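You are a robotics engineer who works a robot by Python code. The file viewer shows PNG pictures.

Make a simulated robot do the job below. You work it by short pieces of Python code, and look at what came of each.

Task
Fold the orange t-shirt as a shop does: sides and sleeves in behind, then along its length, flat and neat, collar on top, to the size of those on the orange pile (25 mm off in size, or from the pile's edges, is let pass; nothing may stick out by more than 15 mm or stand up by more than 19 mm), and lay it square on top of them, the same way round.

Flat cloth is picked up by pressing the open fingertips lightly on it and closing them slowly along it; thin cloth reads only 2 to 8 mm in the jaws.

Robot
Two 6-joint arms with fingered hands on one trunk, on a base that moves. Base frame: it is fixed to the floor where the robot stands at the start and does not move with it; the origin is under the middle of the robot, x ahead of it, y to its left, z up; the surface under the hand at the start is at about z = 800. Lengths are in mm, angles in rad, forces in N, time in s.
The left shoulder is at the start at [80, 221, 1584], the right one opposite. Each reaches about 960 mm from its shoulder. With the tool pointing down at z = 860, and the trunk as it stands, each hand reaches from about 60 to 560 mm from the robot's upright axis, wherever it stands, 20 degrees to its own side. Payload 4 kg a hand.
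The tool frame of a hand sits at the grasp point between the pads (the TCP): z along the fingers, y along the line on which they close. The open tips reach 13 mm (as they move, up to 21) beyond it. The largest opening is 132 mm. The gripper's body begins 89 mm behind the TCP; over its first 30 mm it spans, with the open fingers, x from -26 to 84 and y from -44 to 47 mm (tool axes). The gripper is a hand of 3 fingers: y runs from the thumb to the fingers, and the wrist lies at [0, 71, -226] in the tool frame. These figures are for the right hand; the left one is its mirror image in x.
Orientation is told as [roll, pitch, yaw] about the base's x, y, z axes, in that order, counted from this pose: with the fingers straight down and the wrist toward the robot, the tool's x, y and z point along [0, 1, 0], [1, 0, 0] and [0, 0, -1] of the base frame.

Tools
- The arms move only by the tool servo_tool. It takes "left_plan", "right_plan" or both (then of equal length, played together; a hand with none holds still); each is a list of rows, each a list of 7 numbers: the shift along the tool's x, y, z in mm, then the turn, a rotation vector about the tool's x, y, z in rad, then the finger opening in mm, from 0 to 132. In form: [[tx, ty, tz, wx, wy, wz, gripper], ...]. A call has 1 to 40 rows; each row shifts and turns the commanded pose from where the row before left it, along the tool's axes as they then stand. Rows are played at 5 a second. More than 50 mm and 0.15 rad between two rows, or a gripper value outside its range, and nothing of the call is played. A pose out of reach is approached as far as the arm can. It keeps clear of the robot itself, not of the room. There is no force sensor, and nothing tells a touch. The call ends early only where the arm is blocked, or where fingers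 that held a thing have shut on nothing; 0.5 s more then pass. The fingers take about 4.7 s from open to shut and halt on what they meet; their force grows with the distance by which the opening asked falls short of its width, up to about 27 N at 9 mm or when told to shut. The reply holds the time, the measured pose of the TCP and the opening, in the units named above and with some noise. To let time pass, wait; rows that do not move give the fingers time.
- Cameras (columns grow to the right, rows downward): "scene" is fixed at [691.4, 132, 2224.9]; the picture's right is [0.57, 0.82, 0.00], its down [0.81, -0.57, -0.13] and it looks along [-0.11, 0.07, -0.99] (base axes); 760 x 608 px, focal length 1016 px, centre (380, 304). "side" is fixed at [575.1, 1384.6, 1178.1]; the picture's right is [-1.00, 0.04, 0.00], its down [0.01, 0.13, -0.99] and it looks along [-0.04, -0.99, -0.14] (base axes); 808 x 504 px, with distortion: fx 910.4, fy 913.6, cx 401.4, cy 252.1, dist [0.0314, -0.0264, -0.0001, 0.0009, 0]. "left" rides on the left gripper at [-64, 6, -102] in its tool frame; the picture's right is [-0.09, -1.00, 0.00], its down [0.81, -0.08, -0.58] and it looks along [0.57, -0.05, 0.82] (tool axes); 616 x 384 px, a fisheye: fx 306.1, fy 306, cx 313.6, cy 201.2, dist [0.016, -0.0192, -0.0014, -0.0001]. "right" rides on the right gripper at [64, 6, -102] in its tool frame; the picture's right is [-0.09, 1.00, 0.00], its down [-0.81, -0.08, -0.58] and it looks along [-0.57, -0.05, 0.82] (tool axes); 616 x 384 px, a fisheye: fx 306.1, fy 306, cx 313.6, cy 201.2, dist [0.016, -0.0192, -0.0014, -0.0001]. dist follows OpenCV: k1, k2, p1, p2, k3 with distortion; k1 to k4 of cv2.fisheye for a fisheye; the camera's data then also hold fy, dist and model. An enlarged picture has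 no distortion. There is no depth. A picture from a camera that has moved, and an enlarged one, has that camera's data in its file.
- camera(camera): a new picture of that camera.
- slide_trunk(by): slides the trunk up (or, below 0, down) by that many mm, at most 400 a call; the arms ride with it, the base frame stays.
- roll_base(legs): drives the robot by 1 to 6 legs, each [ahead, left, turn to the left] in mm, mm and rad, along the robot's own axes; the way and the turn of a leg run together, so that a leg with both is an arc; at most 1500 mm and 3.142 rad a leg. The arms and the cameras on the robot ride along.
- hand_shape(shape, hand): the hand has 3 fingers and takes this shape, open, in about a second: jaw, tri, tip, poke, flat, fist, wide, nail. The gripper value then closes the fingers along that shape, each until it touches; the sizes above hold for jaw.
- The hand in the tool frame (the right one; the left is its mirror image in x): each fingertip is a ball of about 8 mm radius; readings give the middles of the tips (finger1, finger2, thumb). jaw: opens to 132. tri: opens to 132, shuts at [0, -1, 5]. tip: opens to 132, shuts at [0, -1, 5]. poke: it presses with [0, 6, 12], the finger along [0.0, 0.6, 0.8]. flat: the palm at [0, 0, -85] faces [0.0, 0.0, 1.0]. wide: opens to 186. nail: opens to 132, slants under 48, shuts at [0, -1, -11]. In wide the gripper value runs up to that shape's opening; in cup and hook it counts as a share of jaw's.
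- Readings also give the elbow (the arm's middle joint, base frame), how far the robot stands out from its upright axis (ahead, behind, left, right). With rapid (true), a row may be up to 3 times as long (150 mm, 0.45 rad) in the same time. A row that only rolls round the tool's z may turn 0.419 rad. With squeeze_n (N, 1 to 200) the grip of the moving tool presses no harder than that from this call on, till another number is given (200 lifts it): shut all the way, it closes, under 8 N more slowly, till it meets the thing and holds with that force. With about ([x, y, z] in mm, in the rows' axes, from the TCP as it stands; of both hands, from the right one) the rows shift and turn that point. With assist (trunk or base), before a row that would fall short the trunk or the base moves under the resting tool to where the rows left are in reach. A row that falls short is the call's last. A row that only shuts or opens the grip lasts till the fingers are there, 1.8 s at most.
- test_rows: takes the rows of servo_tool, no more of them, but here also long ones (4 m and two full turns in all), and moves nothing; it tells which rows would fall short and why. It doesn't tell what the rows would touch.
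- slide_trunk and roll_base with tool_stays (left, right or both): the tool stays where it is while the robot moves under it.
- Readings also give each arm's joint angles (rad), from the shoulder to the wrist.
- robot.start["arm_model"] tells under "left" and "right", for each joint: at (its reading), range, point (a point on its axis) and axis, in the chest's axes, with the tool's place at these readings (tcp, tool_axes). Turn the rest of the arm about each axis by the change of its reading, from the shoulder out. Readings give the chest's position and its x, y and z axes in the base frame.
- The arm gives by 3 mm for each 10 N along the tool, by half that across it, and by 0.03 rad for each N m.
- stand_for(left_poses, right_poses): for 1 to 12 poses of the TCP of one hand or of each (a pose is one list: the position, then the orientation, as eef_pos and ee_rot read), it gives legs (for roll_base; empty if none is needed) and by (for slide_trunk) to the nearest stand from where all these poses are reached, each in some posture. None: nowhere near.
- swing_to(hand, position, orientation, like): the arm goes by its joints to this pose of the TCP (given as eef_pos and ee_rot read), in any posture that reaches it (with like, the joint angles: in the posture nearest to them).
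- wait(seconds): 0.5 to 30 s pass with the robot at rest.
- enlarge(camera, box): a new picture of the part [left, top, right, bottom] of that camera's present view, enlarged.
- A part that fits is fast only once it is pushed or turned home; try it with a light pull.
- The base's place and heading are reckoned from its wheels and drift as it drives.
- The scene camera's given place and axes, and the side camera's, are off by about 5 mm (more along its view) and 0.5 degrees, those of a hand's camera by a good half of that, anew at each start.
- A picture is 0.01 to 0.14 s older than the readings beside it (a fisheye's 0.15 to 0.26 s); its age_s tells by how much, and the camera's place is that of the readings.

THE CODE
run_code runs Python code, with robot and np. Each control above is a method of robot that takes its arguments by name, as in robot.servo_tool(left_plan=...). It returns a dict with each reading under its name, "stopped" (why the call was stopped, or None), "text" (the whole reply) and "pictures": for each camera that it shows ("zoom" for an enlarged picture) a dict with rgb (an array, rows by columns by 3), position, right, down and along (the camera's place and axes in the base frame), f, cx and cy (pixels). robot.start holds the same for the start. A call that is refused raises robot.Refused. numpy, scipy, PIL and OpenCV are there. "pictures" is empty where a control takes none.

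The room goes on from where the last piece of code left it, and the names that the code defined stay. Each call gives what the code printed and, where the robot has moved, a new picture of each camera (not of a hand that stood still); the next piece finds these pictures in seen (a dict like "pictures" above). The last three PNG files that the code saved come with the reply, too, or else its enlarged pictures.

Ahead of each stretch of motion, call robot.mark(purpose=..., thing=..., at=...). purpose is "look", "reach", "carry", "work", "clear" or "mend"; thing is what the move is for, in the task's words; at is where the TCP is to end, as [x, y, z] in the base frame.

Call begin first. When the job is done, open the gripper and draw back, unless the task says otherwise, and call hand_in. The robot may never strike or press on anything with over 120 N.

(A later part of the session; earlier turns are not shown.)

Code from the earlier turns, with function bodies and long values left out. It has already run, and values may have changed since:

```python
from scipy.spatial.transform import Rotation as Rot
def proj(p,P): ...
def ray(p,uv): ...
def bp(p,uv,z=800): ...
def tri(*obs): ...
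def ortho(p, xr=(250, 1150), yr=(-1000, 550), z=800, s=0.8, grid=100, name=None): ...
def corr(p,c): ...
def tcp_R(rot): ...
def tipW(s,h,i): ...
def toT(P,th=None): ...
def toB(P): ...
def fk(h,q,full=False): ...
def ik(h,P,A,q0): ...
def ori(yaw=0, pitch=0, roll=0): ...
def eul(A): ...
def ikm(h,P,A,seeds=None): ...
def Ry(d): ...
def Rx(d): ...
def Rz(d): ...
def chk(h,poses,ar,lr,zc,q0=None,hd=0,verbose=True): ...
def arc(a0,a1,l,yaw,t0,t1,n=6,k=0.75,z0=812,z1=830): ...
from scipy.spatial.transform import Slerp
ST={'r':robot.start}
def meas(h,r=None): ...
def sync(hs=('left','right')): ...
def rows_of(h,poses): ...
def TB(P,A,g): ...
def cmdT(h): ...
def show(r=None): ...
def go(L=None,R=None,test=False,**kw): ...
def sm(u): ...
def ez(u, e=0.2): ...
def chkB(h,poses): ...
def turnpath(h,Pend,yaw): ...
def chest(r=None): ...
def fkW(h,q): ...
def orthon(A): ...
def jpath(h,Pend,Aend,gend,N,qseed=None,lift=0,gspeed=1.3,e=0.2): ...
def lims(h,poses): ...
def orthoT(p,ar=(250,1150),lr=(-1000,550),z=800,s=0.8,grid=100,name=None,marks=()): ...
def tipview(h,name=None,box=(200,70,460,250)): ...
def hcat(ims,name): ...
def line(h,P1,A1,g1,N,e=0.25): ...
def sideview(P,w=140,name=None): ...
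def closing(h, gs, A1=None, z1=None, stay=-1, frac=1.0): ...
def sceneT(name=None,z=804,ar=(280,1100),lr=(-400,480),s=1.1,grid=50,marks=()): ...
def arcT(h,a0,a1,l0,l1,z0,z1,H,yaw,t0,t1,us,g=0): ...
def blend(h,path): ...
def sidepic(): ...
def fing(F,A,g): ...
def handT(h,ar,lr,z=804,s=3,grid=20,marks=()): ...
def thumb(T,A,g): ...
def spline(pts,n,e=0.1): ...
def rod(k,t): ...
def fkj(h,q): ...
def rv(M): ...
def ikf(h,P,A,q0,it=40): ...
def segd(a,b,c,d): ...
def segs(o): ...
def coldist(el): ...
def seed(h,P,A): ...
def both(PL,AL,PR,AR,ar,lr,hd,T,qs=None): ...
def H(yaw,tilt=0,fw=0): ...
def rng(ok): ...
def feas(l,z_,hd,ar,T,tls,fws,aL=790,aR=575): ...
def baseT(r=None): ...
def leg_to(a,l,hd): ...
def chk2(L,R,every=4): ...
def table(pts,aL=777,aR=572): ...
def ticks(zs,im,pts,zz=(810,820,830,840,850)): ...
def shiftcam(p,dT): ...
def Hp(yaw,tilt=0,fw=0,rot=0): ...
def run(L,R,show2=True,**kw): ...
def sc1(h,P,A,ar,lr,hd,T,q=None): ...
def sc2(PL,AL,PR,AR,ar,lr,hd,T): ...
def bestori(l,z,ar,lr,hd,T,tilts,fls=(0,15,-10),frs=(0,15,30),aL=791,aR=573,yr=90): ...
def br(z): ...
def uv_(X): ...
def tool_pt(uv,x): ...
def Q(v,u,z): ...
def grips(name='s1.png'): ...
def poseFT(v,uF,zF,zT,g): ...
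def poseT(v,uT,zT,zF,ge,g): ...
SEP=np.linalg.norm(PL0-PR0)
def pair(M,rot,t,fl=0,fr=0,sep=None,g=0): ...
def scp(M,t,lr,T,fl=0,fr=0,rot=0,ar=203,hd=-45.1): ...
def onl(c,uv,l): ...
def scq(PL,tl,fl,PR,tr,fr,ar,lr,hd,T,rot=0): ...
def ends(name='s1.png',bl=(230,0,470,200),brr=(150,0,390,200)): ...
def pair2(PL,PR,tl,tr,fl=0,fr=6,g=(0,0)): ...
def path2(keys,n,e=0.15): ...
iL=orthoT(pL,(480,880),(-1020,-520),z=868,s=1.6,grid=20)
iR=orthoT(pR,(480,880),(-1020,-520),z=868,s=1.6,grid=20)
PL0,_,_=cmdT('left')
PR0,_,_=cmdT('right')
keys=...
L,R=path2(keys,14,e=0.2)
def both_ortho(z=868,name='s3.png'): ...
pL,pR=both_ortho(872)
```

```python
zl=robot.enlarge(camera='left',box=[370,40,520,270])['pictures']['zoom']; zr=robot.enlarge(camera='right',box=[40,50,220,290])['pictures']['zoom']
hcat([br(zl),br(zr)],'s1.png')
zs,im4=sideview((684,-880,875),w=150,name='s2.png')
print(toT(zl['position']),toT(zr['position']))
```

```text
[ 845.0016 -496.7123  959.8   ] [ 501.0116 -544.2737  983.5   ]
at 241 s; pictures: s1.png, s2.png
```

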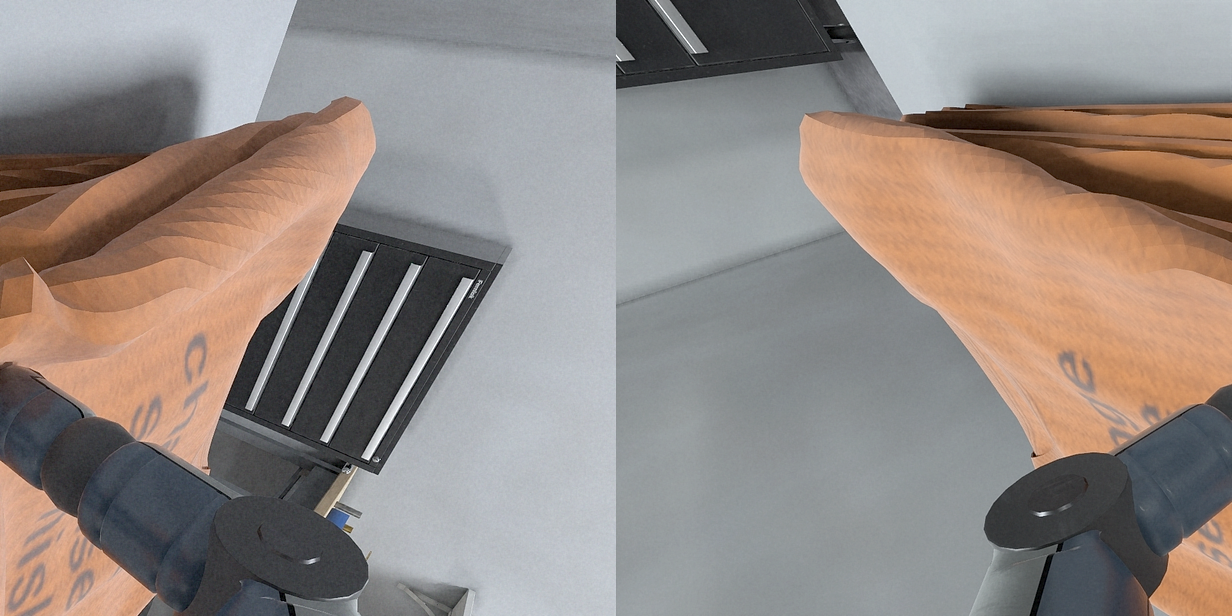

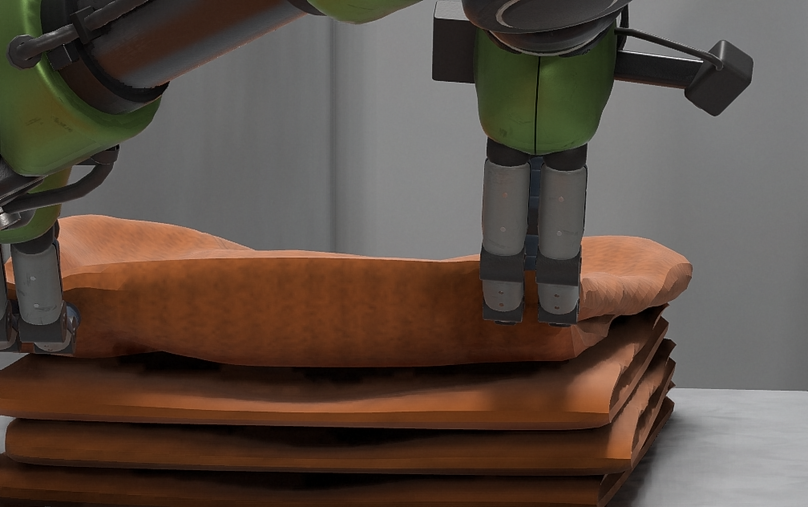

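```python
X,e=tri((zl,(209,468)),(zr,(416,455))); print('tip',toT(X).round(1),np.round(e,1))
for l in (-870,-890,-910): print(l,'far sh',onl(zl,(347,97),l),'hem far',onl(zl,(305,112),l),'near sh',onl(zr,(190,113),l),'side near',onl(zs,(692,270),l),'side far',onl(zs,(5,265),l),'far top',onl(zl,(374,145),l),onl(zs,(100,215),l))
print('pile far sh', onl(zl,(150,155),-700), 'pile near',onl(zr,(288,115),-890))
```

```text
tip [ 676.4 -798.4  900.9] [6.4 6.4]
-870 far sh [ 845.6 -870.   872.6] hem far [ 836.8 -870.   856.8] near sh [ 523.8 -870.   879.2] side near [ 542.2 -870.   870.7] side far [ 880.5 -870.   866.7] far top [ 828.4 -870.   892.1] [ 832.8 -870.   892.3]
-890 far sh [ 845.6 -890.   868. ] hem far [ 836.4 -890.   851.3] near sh [ 525.2 -890.   872.8] side near [ 544.  -890.   868.1] side far [ 885.3 -890.   864.1] far top [ 827.5 -890.   888.5] [ 837.1 -890.   889.8]
-910 far sh [ 845.6 -910.   863.3] hem far [ 836.  -910.   845.8] near sh [ 526.6 -910.   866.4] side near [ 545.9 -910.   865.5] side far [ 890.1 -910.   861.4] far top [ 826.6 -910.   884.8] [ 841.5 -910.   887.4]
pile far sh [ 822.3 -700.   863.2] pile near [ 533.2 -890.   836.4]
at 241 s; pictures: none, as the robot has not moved
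```

```python
plans={}
for h,Pe in(('left',[786,-579,885.]),('right',[573,-590,887.])):
    P0,A0,g0=cmdT(h); o=line(h,np.array(Pe),A0,0,3); F=np.array(Pe)+A0@np.array([0,13,5.])
    for gi in (15,21,27,33,33): o.append(TB(fing(F,A0,gi),A0,gi))
    A1=Hp(90,15,0 if h=='left' else 6,0); sl=Slerp([0,1],Rot.from_matrix([A0,A1]))
    pts=spline([F,F+[0,18,0],F+[0,38,8],F+[0,50,45],F+[0,35,110],F+[0,-20,175]],18,e=0.15)
    for i,p in enumerate(pts):
        u=float(sm((i+1)/18)) if callable(sm) else (i+1)/18; u=min(1,max(0,u)); A=sl(u).as_matrix(); gi=33+20*u; o.append(TB(fing(p,A,gi),A,gi))
    plans[h]=o
robot.mark(purpose='clear',thing='orange t-shirt',at=[float(x) for x in plans['left'][-1][0]])
r=run(plans['left'],plans['right'])
zs,im4=sideview((684,-700,860),w=170,name='s2.png')
pL,pR=both_ortho(875)
```

```text
7 sc 0.5 dd 161 cd 214 [ 786. -587.  894.] [ 0.3   0.22  0.    0.92  1.78 -1.06  1.09] [ 573. -600.  892.] [-0.91  0.27  0.    1.06 -1.19 -1.52 -1.26]
11 sc -0.1 dd 148 cd 207 [ 786. -551.  902.] [ 0.36  0.14  0.    1.1   1.62 -1.09  1.26] [ 573. -563.  901.] [-0.98  0.27  0.    1.1  -1.14 -1.59 -1.26]
12 sc -0.2 dd 144 cd 204 [ 786. -544.  914.] [ 0.37  0.11  0.    1.19  1.54 -1.09  1.35] [ 573. -556.  913.] [-0.99  0.26  0.    1.16 -1.13 -1.62 -1.3 ]
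13 sc -0.3 dd 142 cd 201 [ 786. -542.  929.] [ 0.36  0.1   0.    1.29  1.46 -1.08  1.46] [ 573. -554.  928.] [-0.99  0.24  0.    1.23 -1.12 -1.64 -1.35]
14 sc -0.3 dd 142 cd 200 [ 786. -543.  945.] [ 0.35  0.09  0.    1.37  1.37 -1.08  1.57] [ 573. -554.  944.] [-0.98  0.23  0.    1.3  -1.11 -1.66 -1.4 ]
15 sc -0.3 dd 142 cd 199 [ 786. -546.  960.] [ 0.33  0.09  0.    1.44  1.28 -1.08  1.67] [ 573. -557.  960.] [-0.97  0.22  0.    1.37 -1.09 -1.67 -1.45]
16 sc -0.2 dd 144 cd 199 [ 786. -551.  974.] [ 0.3   0.1   0.    1.5   1.19 -1.09  1.77] [ 573. -561.  974.] [-0.95  0.22  0.    1.43 -1.08 -1.68 -1.5 ]
17 sc -0.2 dd 146 cd 200 [ 786. -557.  988.] [ 0.28  0.12  0.    1.54  1.1  -1.11  1.87] [ 572. -566.  988.] [-0.93  0.21  0.    1.49 -1.06 -1.69 -1.55]
18 sc -0.1 dd 148 cd 202 [ 786. -565. 1000.] [ 0.25  0.14  0.    1.57  1.02 -1.13  1.96] [ 572. -574. 1002.] [-0.91  0.21  0.    1.53 -1.05 -1.7  -1.59]
23 sc 0.5 dd 162 cd 218 [ 786. -617. 1053.] [ 0.1   0.3   0.    1.58  0.74 -1.23  2.25] [ 572. -624. 1057.] [-0.77  0.22  0.    1.7  -0.98 -1.7  -1.8 ]
25 sc 0.6 dd 164 cd 221 [ 786. -626. 1061.] [ 0.08  0.33  0.    1.56  0.71 -1.24  2.28] [ 572. -633. 1065.] [-0.75  0.23  0.    1.72 -0.96 -1.7  -1.82]
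worst -0.32 [(np.float64(15.9), np.float64(0.048), 'zmin', np.float64(885.0)), (np.float64(16.1), np.float64(0.019), 'zmin', np.float64(887.0))]
t 247.0 stopped None base [148.3, -305.1, -0.969] chest [151.4, -306.4, 1526.6]
left T [ 784.5 -623.4 1059.5] cmd [ 785.7 -626.1 1060.8] rpy [ 0.1 15.4 90.3] dA 0.009 g 52.5 tips [[-12.2, 34.2, 4.6], [11.3, 34.5, 4.9], [-0.2, -35.5, 4.3]] q [0.082, 0.312, 0.0, 1.597, 0.716, -1.243, 2.292]
right T [ 571.7 -632.8 1065.7] cmd [ 571.8 -632.9 1065.2] rpy [-6.1 15.1 88.2] dA 0.006 g 52.5 tips [[12.3, 34.4, 5.3], [-12.0, 33.6, 5.3], [1.6, -35.5, 3.7]] q [-0.752, 0.225, 0.0, 1.737, -0.972, -1.702, -1.827]
at 247 s; pictures: scene, right, left, side, s2.png, s3.png
```

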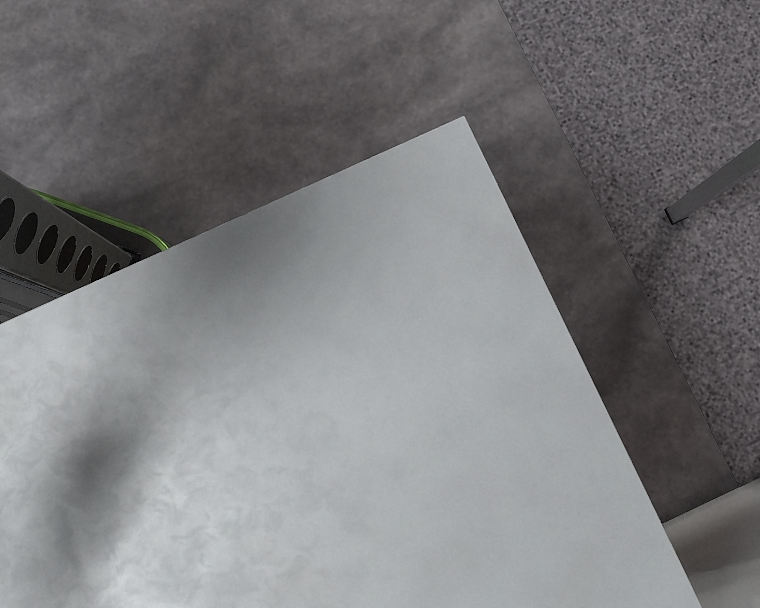

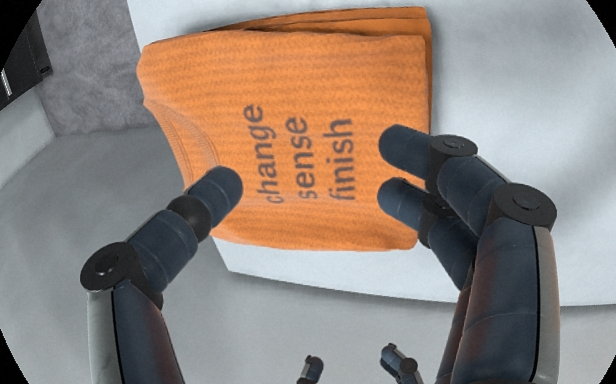

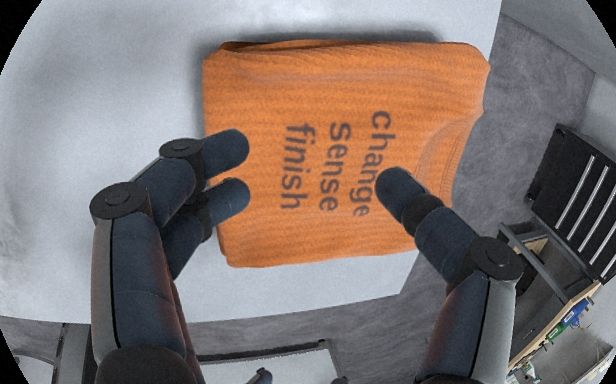

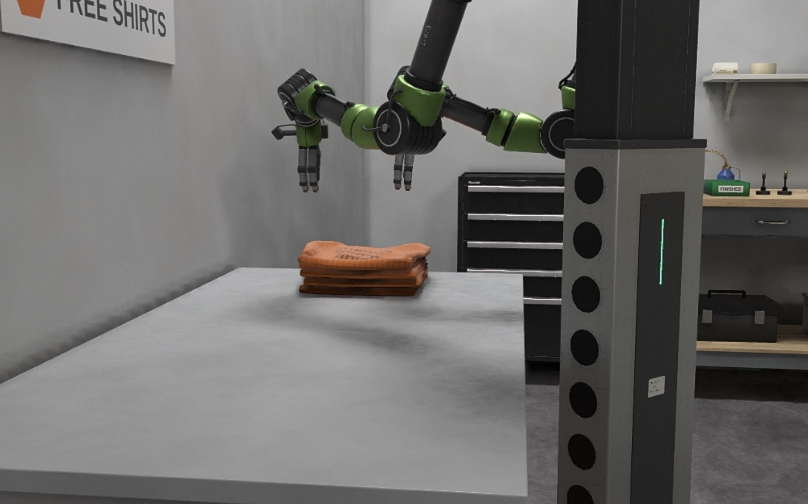

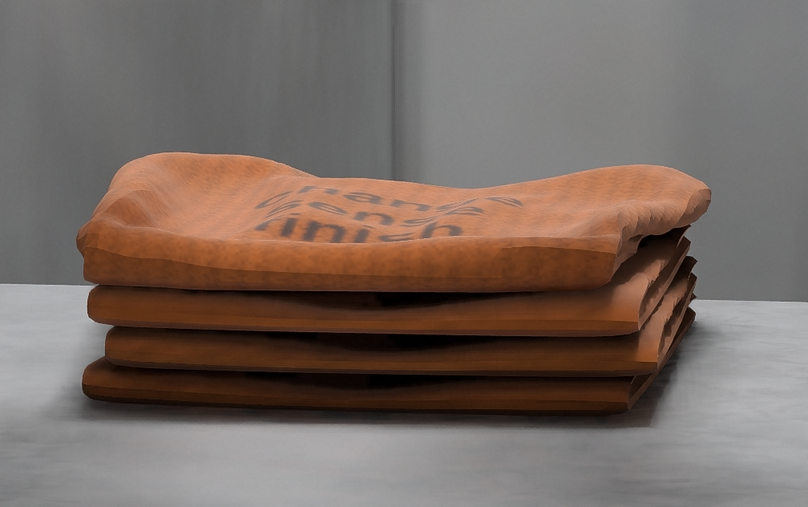

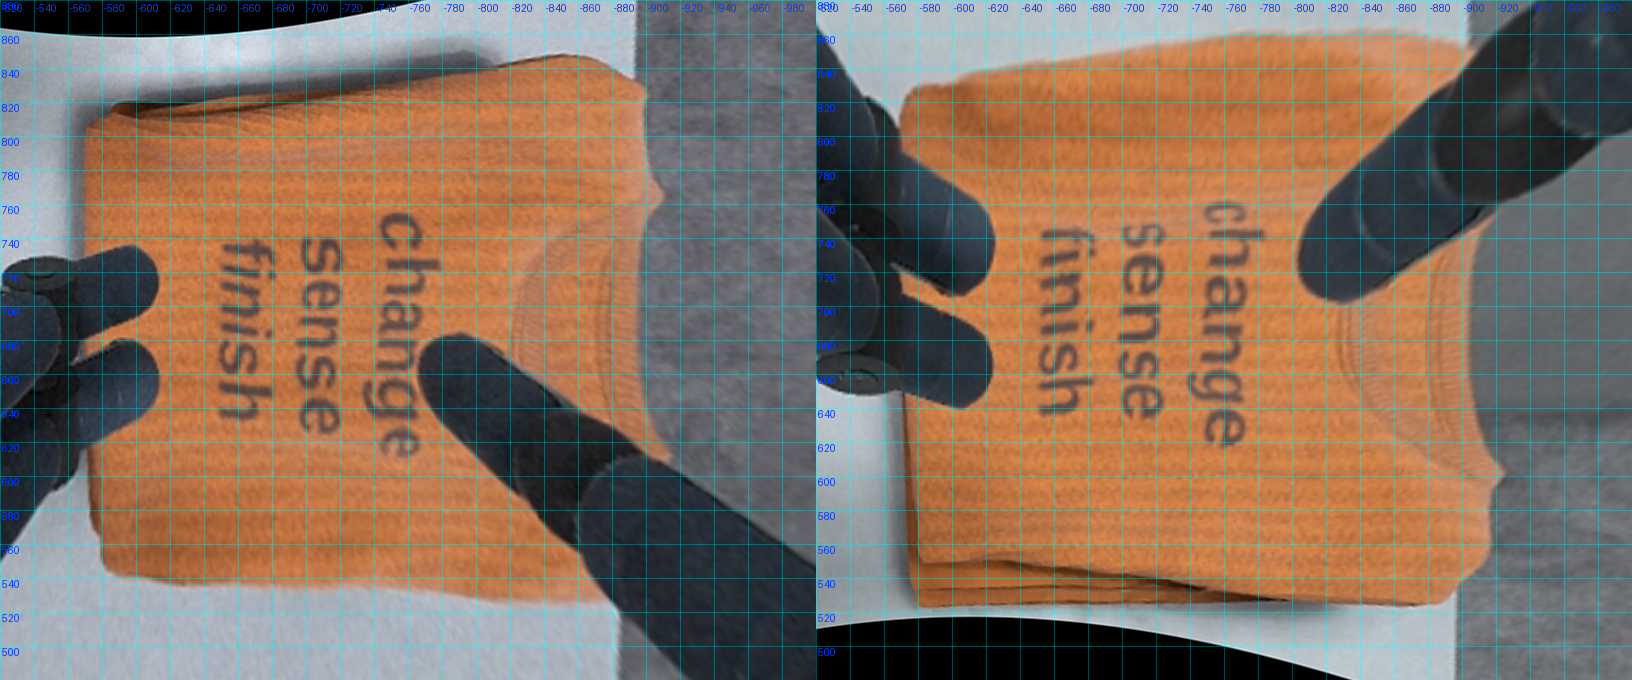

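```python
pL=robot.camera(camera='left')['pictures']['left']
z1=robot.enlarge(camera='left',box=[140,250,480,384])['pictures']['zoom']; 
z2=robot.enlarge(camera='left',box=[380,20,520,160])['pictures']['zoom']; z3=robot.enlarge(camera='right',box=[110,10,270,150])['pictures']['zoom']
hcat([br(z1),br(z2),br(z3)],'s1.png')
for lr in (-540,-580,-620):
  for T in (1400,1440,1480):
    print(lr,T,['t%d: %.1f(%.1f/%.1f/%.0f)'%(t,*scq((822,-885,880),t,0,(548,-895,878),t,0,203,lr,-45.3,T)) for t in (-25,-35,-45)], '%.1f(%.1f/%.1f/%.0f)'%scq((822,-925,925),-35,0,(548,-935,925),-35,0,203,lr,-45.3,T))
```

```text
-540 1400 ['t-25: 2.5(5.6/2.5/216)', 't-35: 0.5(0.5/2.3/230)', 't-45: -9.0(-9.0/2.2/0)'] -9.0(-9.0/1.3/0)
-540 1440 ['t-25: 2.8(3.7/3.6/220)', 't-35: -9.0(-9.0/3.4/0)', 't-45: -9.0(-9.0/3.3/0)'] -9.0(-9.0/2.4/0)
-540 1480 ['t-25: -9.0(-9.0/4.7/0)', 't-35: -9.0(-9.0/4.6/0)', 't-45: -9.0(-9.0/4.6/0)'] -9.0(-9.0/3.5/0)
-580 1400 ['t-25: 2.2(5.4/2.2/207)', 't-35: 2.0(5.3/2.0/216)', 't-45: -9.0(-9.0/2.0/0)'] 1.0(4.1/1.0/222)
-580 1440 ['t-25: 2.3(6.4/3.3/209)', 't-35: 2.9(3.0/3.2/221)', 't-45: -9.0(-9.0/3.1/0)'] 1.3(1.3/2.1/228)
-580 1480 ['t-25: 2.6(4.5/4.4/214)', 't-35: -9.0(-9.0/4.3/0)', 't-45: -9.0(-9.0/4.3/0)'] -9.0(-9.0/3.2/0)
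-620 1400 ['t-25: 1.9(4.6/1.9/199)', 't-35: 1.8(4.4/1.8/207)', 't-45: 1.8(4.6/1.8/217)'] 0.8(3.9/0.8/214)
-620 1440 ['t-25: 2.0(5.8/3.0/199)', 't-35: 2.4(5.7/3.0/210)', 't-45: 1.8(1.8/3.0/225)'] 1.9(5.2/1.9/216)
-620 1480 ['t-25: 2.1(6.7/4.1/202)', 't-35: 2.6(3.9/4.1/216)', 't-45: -9.0(-9.0/4.2/0)'] 2.8(3.4/3.0/220)
at 247 s; pictures: s1.png
```

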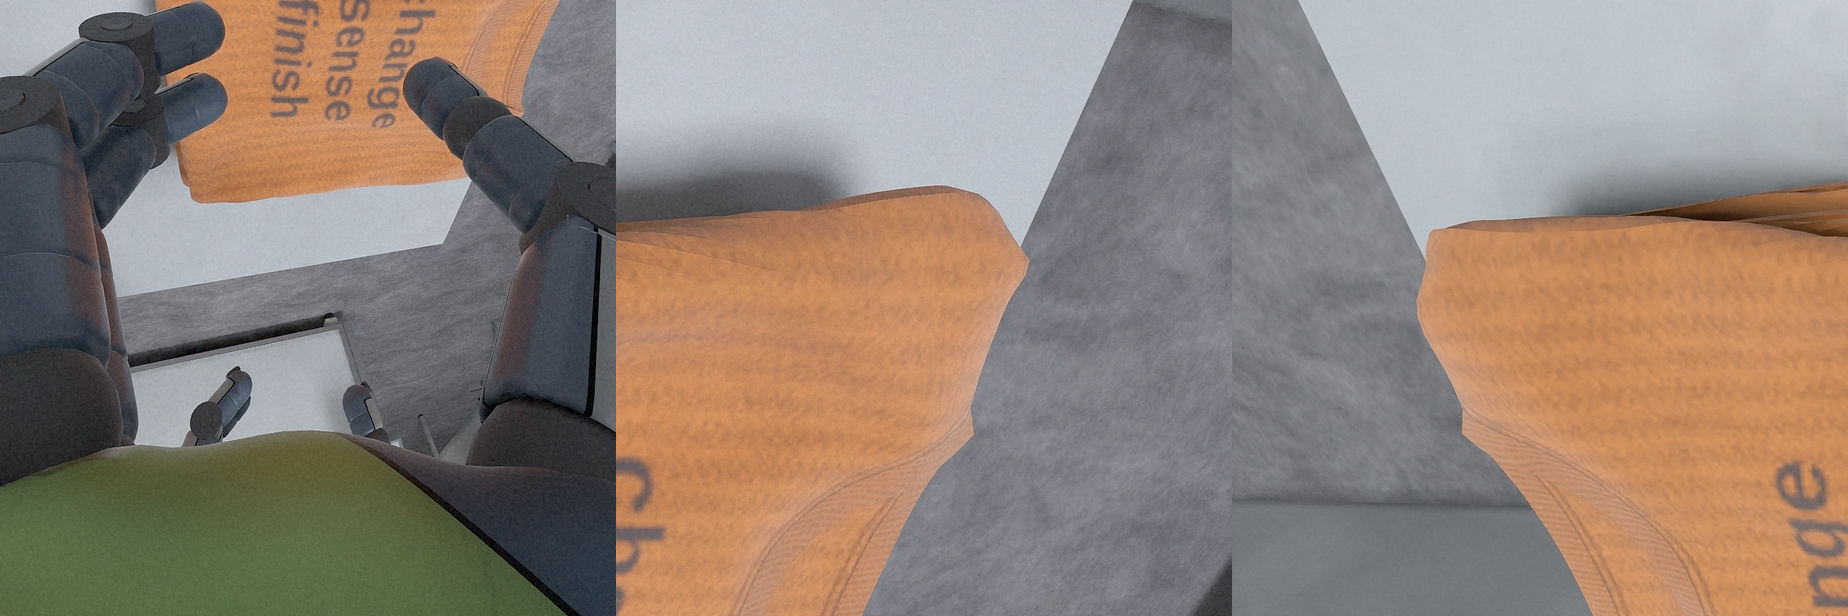

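```python
a0,l0,h0=baseT(); T0=ST['r']['chest position'][2]; LR=-600.; T1=1440.; off=np.array([0,l0-LR,T0-T1])
HL=np.array([820,-930,935.]); HR=np.array([550,-940,935.]); AG=H(90,-35,0)
L=line('left',HL+off,AG,44,10); R=line('right',HR+off,AG,44,10)
robot.mark(purpose='mend',thing='shoulder corners of the orange t-shirt',at=[float(x) for x in toB(HL)])
r=run(L,R)
if r and not r['stopped']:
    r=robot.roll_base(legs=[leg_to(203,LR,-45.3)]); ST['r']=r; print(r['stopped'],baseT())
    if not r['stopped']:
        r=robot.slide_trunk(by=float(T1-r['chest position'][2])); ST['r']=r
    sync(); show()
    zl,zr=ends(bl=(150,20,450,330),brr=(160,20,460,330))
    pL,pR=both_ortho(875)
```

```text
7 sc 1.9 dd 211 cd 272 [ 816. -607. 1026.] [-0.08  0.76  0.    0.85  0.12 -1.47  2.44] [ 552. -616. 1026.] [-0.41  0.31  0.    1.59 -0.17 -1.82 -1.99]
9 sc 1.8 dd 218 cd 279 [ 820. -604. 1022.] [-0.09  0.85  0.    0.64  0.06 -1.43  2.45] [ 550. -614. 1022.] [-0.38  0.33  0.    1.53 -0.08 -1.83 -2.01]
worst 0.62 [(np.float64(7.5), np.float64(0.116), 'zmin', np.float64(1022.0)), (np.float64(7.0), np.float64(0.117), 'zmin', np.float64(1022.0))]
t 249.5 stopped None base [148.3, -305.1, -0.969] chest [151.7, -308.0, 1526.6]
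left T [ 818.2 -602.5 1020.2] cmd [ 820.  -604.4 1021.6] rpy [  0.  -34.8  90.1] dA 0.004 g 44.8 tips [[-11.8, 28.9, 5.1], [11.9, 30.9, 5.3], [0.1, -32.1, 3.6]] q [-0.094, 0.806, 0.0, 0.742, 0.058, -1.473, 2.457]
right T [ 550.2 -614.9 1022.5] cmd [ 550.  -614.4 1021.6] rpy [  0.1 -34.9  89.7] dA 0.005 g 44.0 tips [[12.1, 29.8, 3.9], [-12.7, 30.9, 5.0], [-0.1, -31.5, 5.1]] q [-0.379, 0.318, 0.0, 1.56, -0.086, -1.841, -2.007]
None (np.float64(205.00565739388364), np.float64(-607.4625671072264), np.float64(-45.190427230124435))
t 253.9 stopped None base [95.3, -633.8, -0.965] chest [98.8, -640.7, 1439.9]
left T [ 826.  -938.7  934.2] cmd [ 826.  -938.7  934.2] rpy [  0.  -34.7  90.3] dA 0.000 g 44.8 tips [[-11.8, 28.9, 5.1], [11.9, 30.9, 5.3], [0.1, -32.1, 3.6]] q [-0.094, 0.808, 0.0, 0.738, 0.058, -1.471, 2.457]
right T [ 558.1 -951.4  936.4] cmd [ 558.1 -951.4  936.4] rpy [  0.  -35.   89.9] dA 0.000 g 44.0 tips [[12.1, 29.8, 3.9], [-12.7, 30.9, 5.0], [-0.1, -31.5, 5.1]] q [-0.377, 0.319, 0.0, 1.559, -0.084, -1.84, -2.007]
at 254 s; pictures: scene, right, left, side, s1.png, s3.png
```

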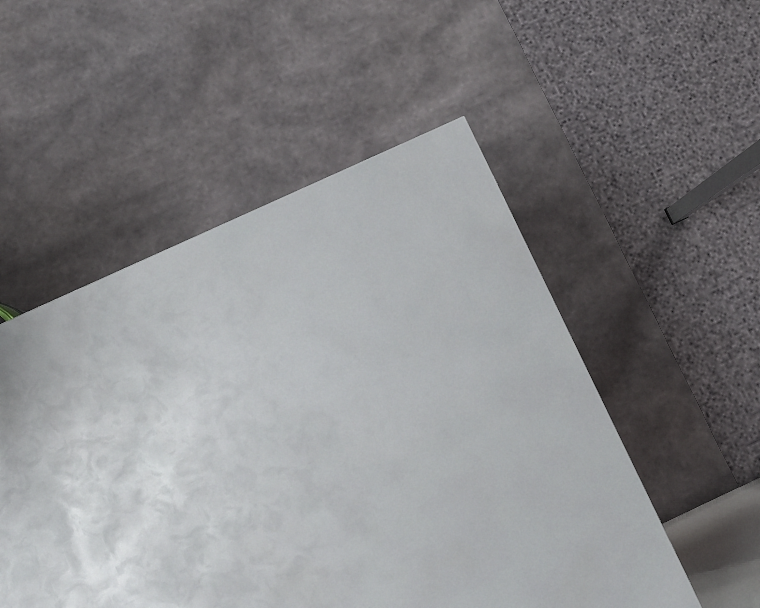

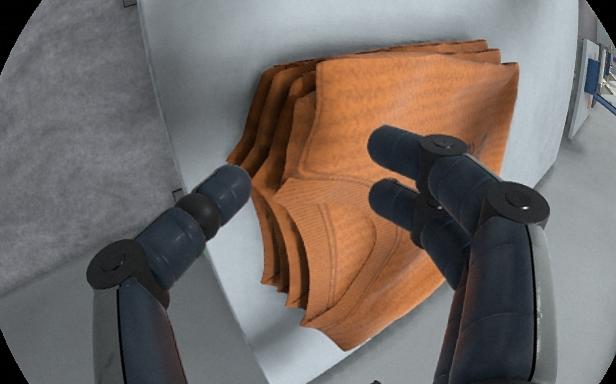

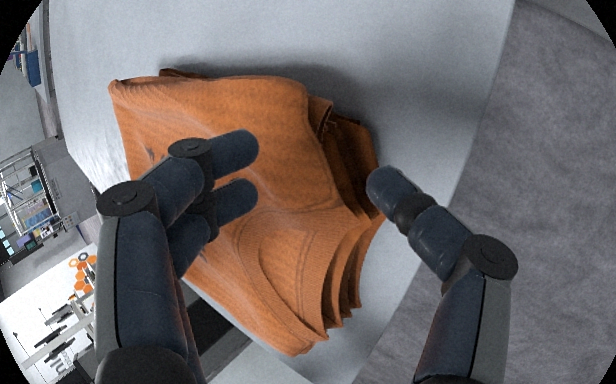

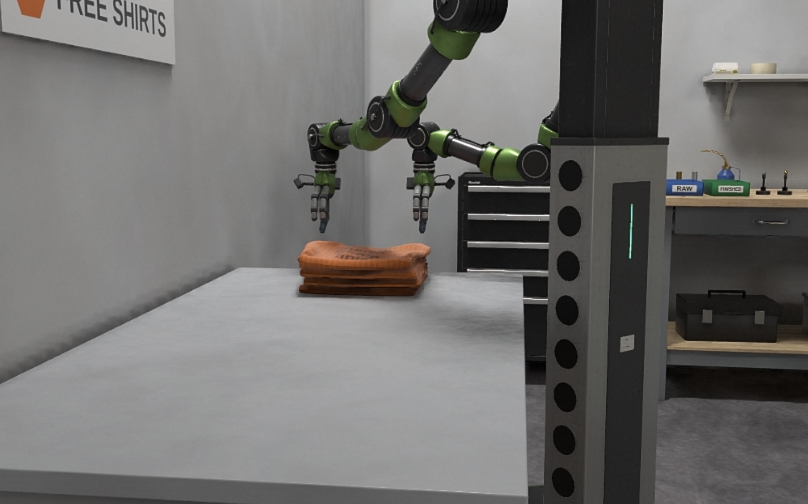

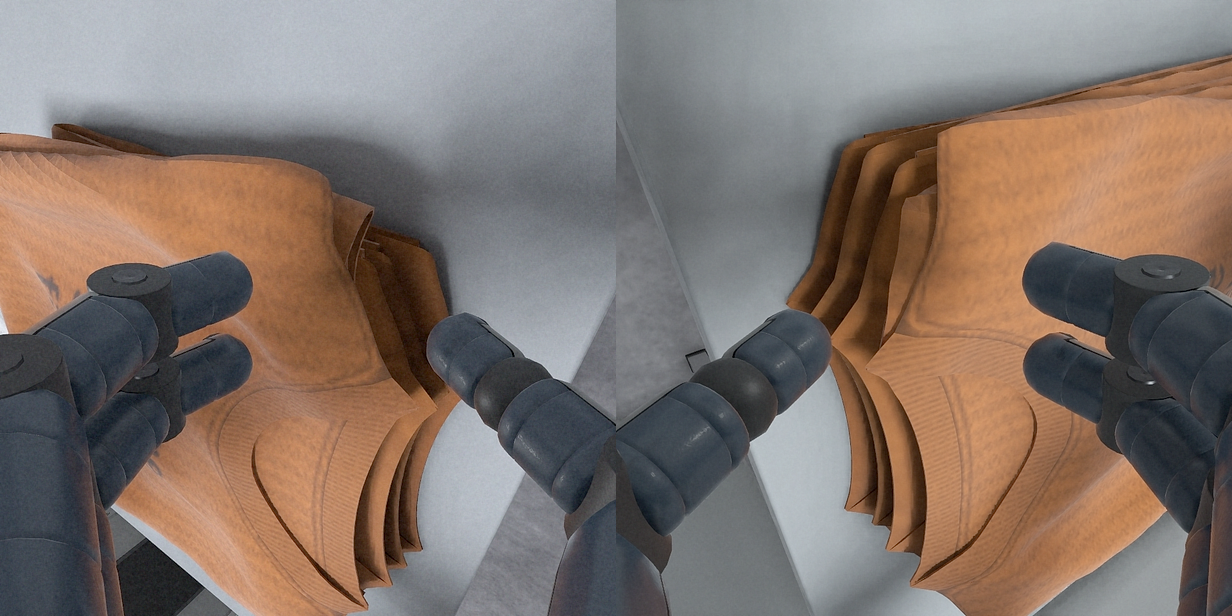

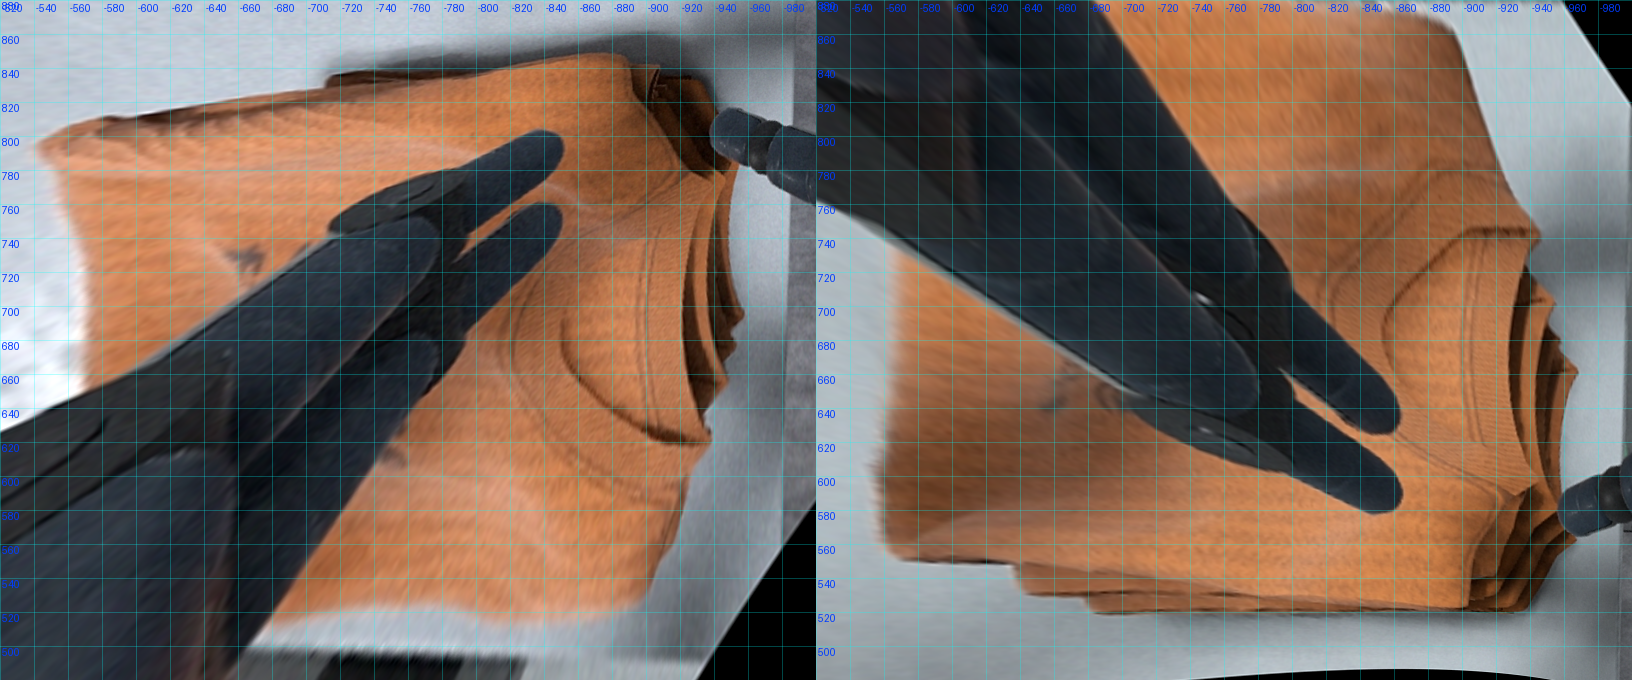

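```python
zA=robot.enlarge(camera='left',box=[275,65,385,215])['pictures']['zoom']; zC=robot.enlarge(camera='right',box=[255,45,345,195])['pictures']['zoom']
hcat([br(zA),br(zC)],'s1.png')
zB=robot.enlarge(camera='right',box=[270,270,380,380])['pictures']['zoom']; zD=robot.enlarge(camera='left',box=[260,280,370,380])['pictures']['zoom']
hcat([br(zB),br(zD)],'s2.png')
print(toT(zA['position']),toT(zC['position']))
```

```text
[ 890.8002 -991.0413 1022.2   ] [  493.5777 -1004.9159  1022.8   ]
at 254 s; pictures: s1.png, s2.png
```

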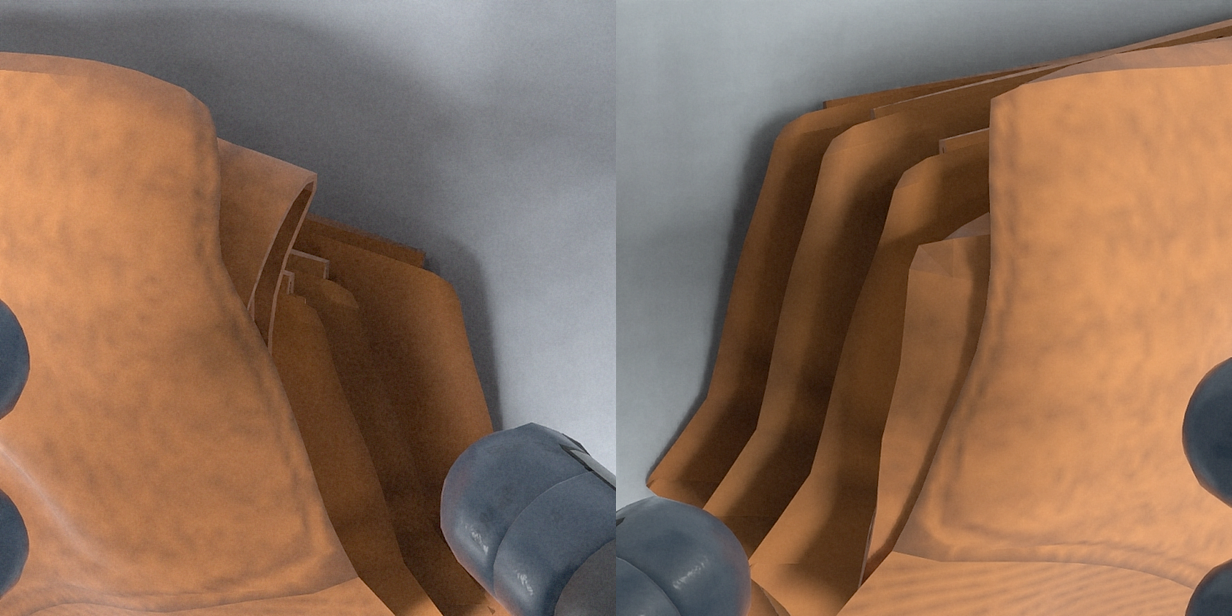

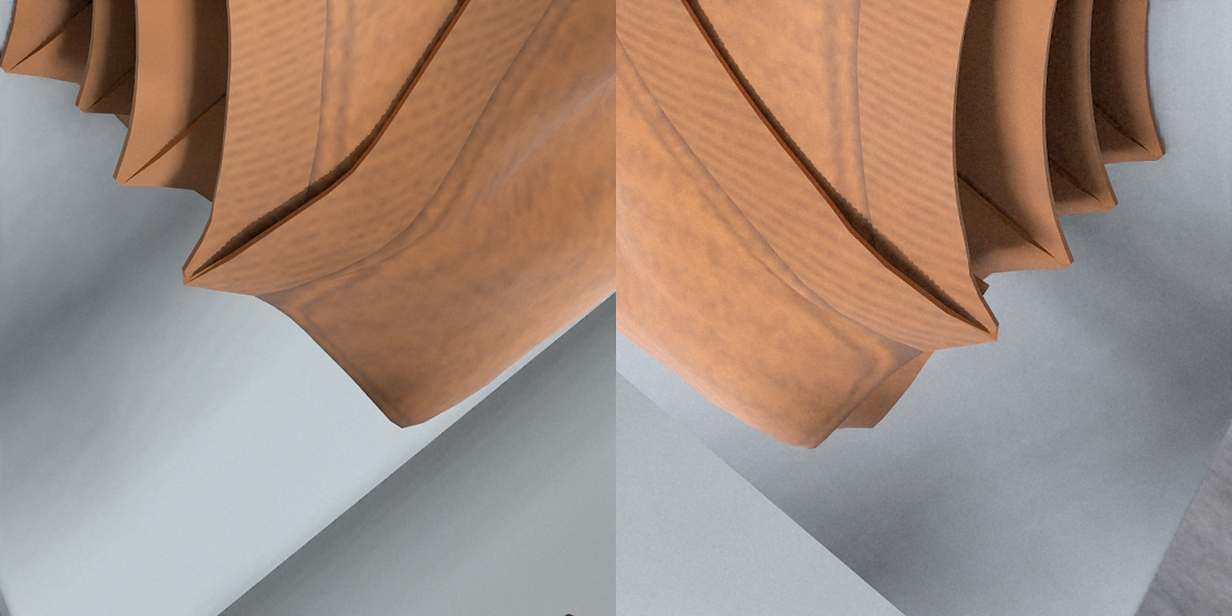

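```python
for nm,o in (('far sh a',[(zA,(218,250)),(zB,(403,427))]),('far sh b',[(zA,(215,130)),(zB,(403,427))]),('far sh c',[(zA,(190,90)),(zB,(403,427))]),('far neck',[(zA,(357,577)),(zB,(255,295))]),
  ('near sh a',[(zC,(378,100)),(zD,(199,447))]),('near sh b',[(zC,(374,230)),(zD,(199,447))]),('near hem',[(zC,(301,247)),(zD,(257,428))]),('near neck',[(zC,(278,550)),(zD,(310,350))]),('near hem2',[(zC,(247,582)),(zD,(373,287))]),
  ('pile near tip top',[(zC,(133,562)),(zD,(455,265))]),('pile near tip bottom',[(zC,(32,485)),(zD,(547,157))])):
    X,e=tri(*o); print(nm,toT(X).round(1),np.round(e,1))
for z_ in (850,860,870,880,890):
    print(z_,'far hem',toT(bp(zA,(315,178),z_))[:2].round(),toT(bp(zA,(270,340),z_))[:2].round(),'| far sh edge',[toT(bp(zA,p,z_))[:2].round() for p in ((150,68),(190,90),(215,130),(218,250),(270,350))],'| pile far',toT(bp(zA,(305,297),z_))[:2].round())
    print('    near hem',toT(bp(zC,(301,247),z_))[:2].round(),'near sh',[toT(bp(zC,p,z_))[:2].round() for p in ((430,65),(378,100),(374,230),(350,380))],'pile near',toT(bp(zC,(285,175),z_))[:2].round(),toT(bp(zC,(325,142),z_))[:2].round())
```

```text
far sh a [ 832.  -902.8  888.3] [1. 1.]
far sh b [ 846.5 -897.8  882.9] [1.8 1.8]
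far sh c [ 851.  -894.9  882.3] [3.7 3.7]
far neck [ 775.5 -926.   869.8] [1.7 1.7]
near sh a [ 525.  -900.5  871.8] [0.3 0.3]
near sh b [ 541.5 -905.7  877.9] [1. 1.]
near hem [ 544.  -913.7  868. ] [0.4 0.4]
near neck [ 592.9 -925.4  870. ] [1.9 1.9]
near hem2 [ 604.1 -929.   857.8] [0.1 0.1]
pile near tip top [ 601.4 -941.5  840.7] [2. 2.]
pile near tip bottom [ 597.6 -945.2  802. ] [2.8 2.8]
850 far hem [ 833. -894.] [ 801. -889.] | far sh edge [array([ 843., -858.]), array([ 841., -867.]), array([ 836., -873.]), array([ 815., -876.]), array([ 800., -890.])] | pile far [ 812. -895.]
    near hem [ 550. -904.] near sh [array([ 526., -873.]), array([ 530., -885.]), array([ 551., -888.]), array([ 576., -897.])] pile near [ 538. -905.] [ 534. -896.]
860 far hem [ 836. -900.] [ 807. -895.] | far sh edge [array([ 846., -866.]), array([ 844., -874.]), array([ 839., -880.]), array([ 819., -883.]), array([ 805., -895.])] | pile far [ 816. -901.]
    near hem [ 547. -910.] near sh [array([ 524., -881.]), array([ 528., -892.]), array([ 547., -895.]), array([ 572., -903.])] pile near [ 535. -911.] [ 532. -903.]
870 far hem [ 839. -905.] [ 812. -901.] | far sh edge [array([ 848., -874.]), array([ 847., -882.]), array([ 842., -887.]), array([ 824., -889.]), array([ 810., -901.])] | pile far [ 821. -906.]
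    near hem [ 543. -915.] near sh [array([ 522., -889.]), array([ 525., -899.]), array([ 544., -902.]), array([ 567., -909.])] pile near [ 532. -917.] [ 529. -909.]
880 far hem [ 843. -911.] [ 817. -907.] | far sh edge [array([ 851., -881.]), array([ 850., -889.]), array([ 845., -894.]), array([ 828., -896.]), array([ 815., -907.])] | pile far [ 826. -912.]
    near hem [ 540. -921.] near sh [array([ 520., -896.]), array([ 523., -906.]), array([ 541., -908.]), array([ 562., -915.])] pile near [ 530. -922.] [ 527. -915.]
890 far hem [ 846. -917.] [ 822. -913.] | far sh edge [array([ 854., -889.]), array([ 853., -896.]), array([ 848., -900.]), array([ 832., -903.]), array([ 821., -913.])] | pile far [ 830. -918.]
    near hem [ 537. -927.] near sh [array([ 519., -904.]), array([ 521., -913.]), array([ 537., -915.]), array([ 557., -922.])] pile near [ 527. -928.] [ 525. -922.]
at 254 s; pictures: none, as the robot has not moved
```

```python
AG=H(90,-36,0); plans={}
for h,a,l0,l1,zf in(('left',828,-868,-899,878.5),('right',545,-872,-910,876.5)):
    P0,A0,g0=cmdT(h); F0=P0+A0@np.array([0,g0/2+8,5]); o=[]
    pts=spline([F0,[a,l0-6,915],[a,l0,zf]],9,e=0.2)
    for i,F in enumerate(pts):
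        gi=max(32,44-2*(i+1)); o.append(TB(fing(F,AG,gi),AG,gi))
    for k in range(1,9): o.append(TB(fing([a,l0+(l1-l0)*k/8,zf],AG,32),AG,32))
    plans[h]=o
    print(h,[ (toT(p[0])+AG@np.array([0,-(p[2]/2+9),4]))[1:].round().tolist() for p in o])
```

```text
left [[-956.0, 911.0], [-946.0, 907.0], [-934.0, 901.0], [-924.0, 894.0], [-916.0, 886.0], [-911.0, 876.0], [-909.0, 864.0], [-908.0, 854.0], [-908.0, 851.0], [-912.0, 851.0], [-916.0, 851.0], [-920.0, 851.0], [-924.0, 851.0], [-928.0, 851.0], [-931.0, 851.0], [-935.0, 851.0], [-939.0, 851.0]]
right [[-969.0, 914.0], [-956.0, 910.0], [-943.0, 904.0], [-931.0, 897.0], [-921.0, 888.0], [-915.0, 878.0], [-913.0, 864.0], [-912.0, 853.0], [-912.0, 849.0], [-917.0, 849.0], [-922.0, 849.0], [-926.0, 849.0], [-931.0, 849.0], [-936.0, 849.0], [-941.0, 849.0], [-945.0, 849.0], [-950.0, 849.0]]
at 254 s; pictures: none, as the robot has not moved
```

```python
plans={}
for h,a,l0,l1,zf,gs in(('left',828,-868,-899,878.5,48),('right',545,-875,-911,876.5,52)):
    P0,A0,g0=cmdT(h); F0=P0+A0@np.array([0,g0/2+8,5]); o=[]
    pts=spline([F0,[a,l0-8,915],[a,l0,zf]],9,e=0.2)
    for i,F in enumerate(pts):
        gi=min(gs,44+4*(i+1)); o.append(TB(fing(F,AG,gi),AG,gi))
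    for k in range(1,9):
        gi=gs+(32-gs)*k/8; o.append(TB(fing([a,l0+(l1-l0)*k/8,zf],AG,gi),AG,gi))
    plans[h]=o
    print(h,[ (toT(p[0])+AG@np.array([0,-(p[2]/2+9),4]))[1:].round().tolist() for p in o[5:]])
robot.mark(purpose='mend',thing='shoulder corners of the orange t-shirt',at=[float(x) for x in plans['left'][-1][0]])
r=run(plans['left'],plans['right'],squeeze_n=10)
zl,zr=ends(bl=(190,50,450,310),brr=(170,50,430,310))
a=robot.enlarge(camera='right',box=[270,270,420,384])['pictures']['zoom']; b=robot.enlarge(camera='left',box=[210,270,360,384])['pictures']['zoom']
hcat([br(a),br(b)],'s3.png')
zs,im4=sideview((684,-700,860),w=170,name='s2.png')
```

```text
left [[-925.0, 866.0], [-923.0, 855.0], [-922.0, 845.0], [-921.0, 841.0], [-923.0, 842.0], [-926.0, 843.0], [-928.0, 845.0], [-930.0, 846.0], [-932.0, 847.0], [-935.0, 848.0], [-937.0, 849.0], [-939.0, 851.0]]
right [[-935.0, 865.0], [-933.0, 852.0], [-932.0, 841.0], [-931.0, 837.0], [-934.0, 838.0], [-936.0, 840.0], [-939.0, 841.0], [-941.0, 843.0], [-944.0, 844.0], [-946.0, 846.0], [-949.0, 847.0], [-951.0, 849.0]]
7 sc 2.7 dd 227 cd 248 [ 828. -897.  867.] [-0.06  0.81  0.    0.52  0.05 -1.28  2.4 ] [ 545. -906.  864.] [-0.44  0.24  0.    1.45 -0.07 -1.67 -1.93]
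13 sc -9.0 dd 239 cd 256 [ 828. -912.  867.] [-0.07  0.96  0.    0.21  0.05 -1.12  2.41] [ 545. -923.  864.] [-0.4   0.26  0.    1.42 -0.06 -1.66 -1.96]
14 sc -9.0 dd 239 cd 258 [ 828. -915.  867.] [-0.08  0.98  0.    0.18  0.05 -1.1   2.41] [ 545. -926.  865.] [-0.4   0.26  0.    1.42 -0.06 -1.66 -1.97]
15 sc -9.0 dd 238 cd 259 [ 828. -918.  868.] [-0.08  1.01  0.    0.12  0.05 -1.07  2.41] [ 545. -930.  866.] [-0.39  0.27  0.    1.42 -0.06 -1.66 -1.98]
16 sc -9.0 dd 237 cd 261 [ 828. -921.  868.] [-0.08  1.03  0.    0.08  0.05 -1.06  2.42] [ 545. -933.  866.] [-0.38  0.27  0.    1.41 -0.06 -1.66 -1.98]
worst -9 [(np.float64(12.2), np.float64(0.023), 'zmin', np.float64(864.0)), (np.float64(13.7), np.float64(0.017), 'zmin', np.float64(861.0))]
t 258.3 stopped None base [95.3, -633.8, -0.965] chest [98.9, -640.8, 1439.9]
left T [ 828.1 -921.8  867.2] cmd [ 828.  -921.4  868.4] rpy [  0.1 -35.9  89.7] dA 0.005 g 31.8 tips [[-12.9, 23.7, 5.0], [11.9, 24.0, 5.4], [0.1, -24.6, 3.9]] q [-0.079, 0.897, 0.0, 0.36, 0.051, -1.199, 2.421]
right T [ 545.2 -932.3  865.7] cmd [ 545.  -933.4  866.4] rpy [  0.1 -36.2  89.9] dA 0.004 g 31.4 tips [[12.3, 23.7, 5.2], [-11.4, 23.7, 4.9], [0.5, -25.0, 3.9]] q [-0.394, 0.253, 0.0, 1.443, -0.063, -1.667, -1.974]
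at 258 s; pictures: scene, right, left, side, s1.png, s3.png, s2.png
```

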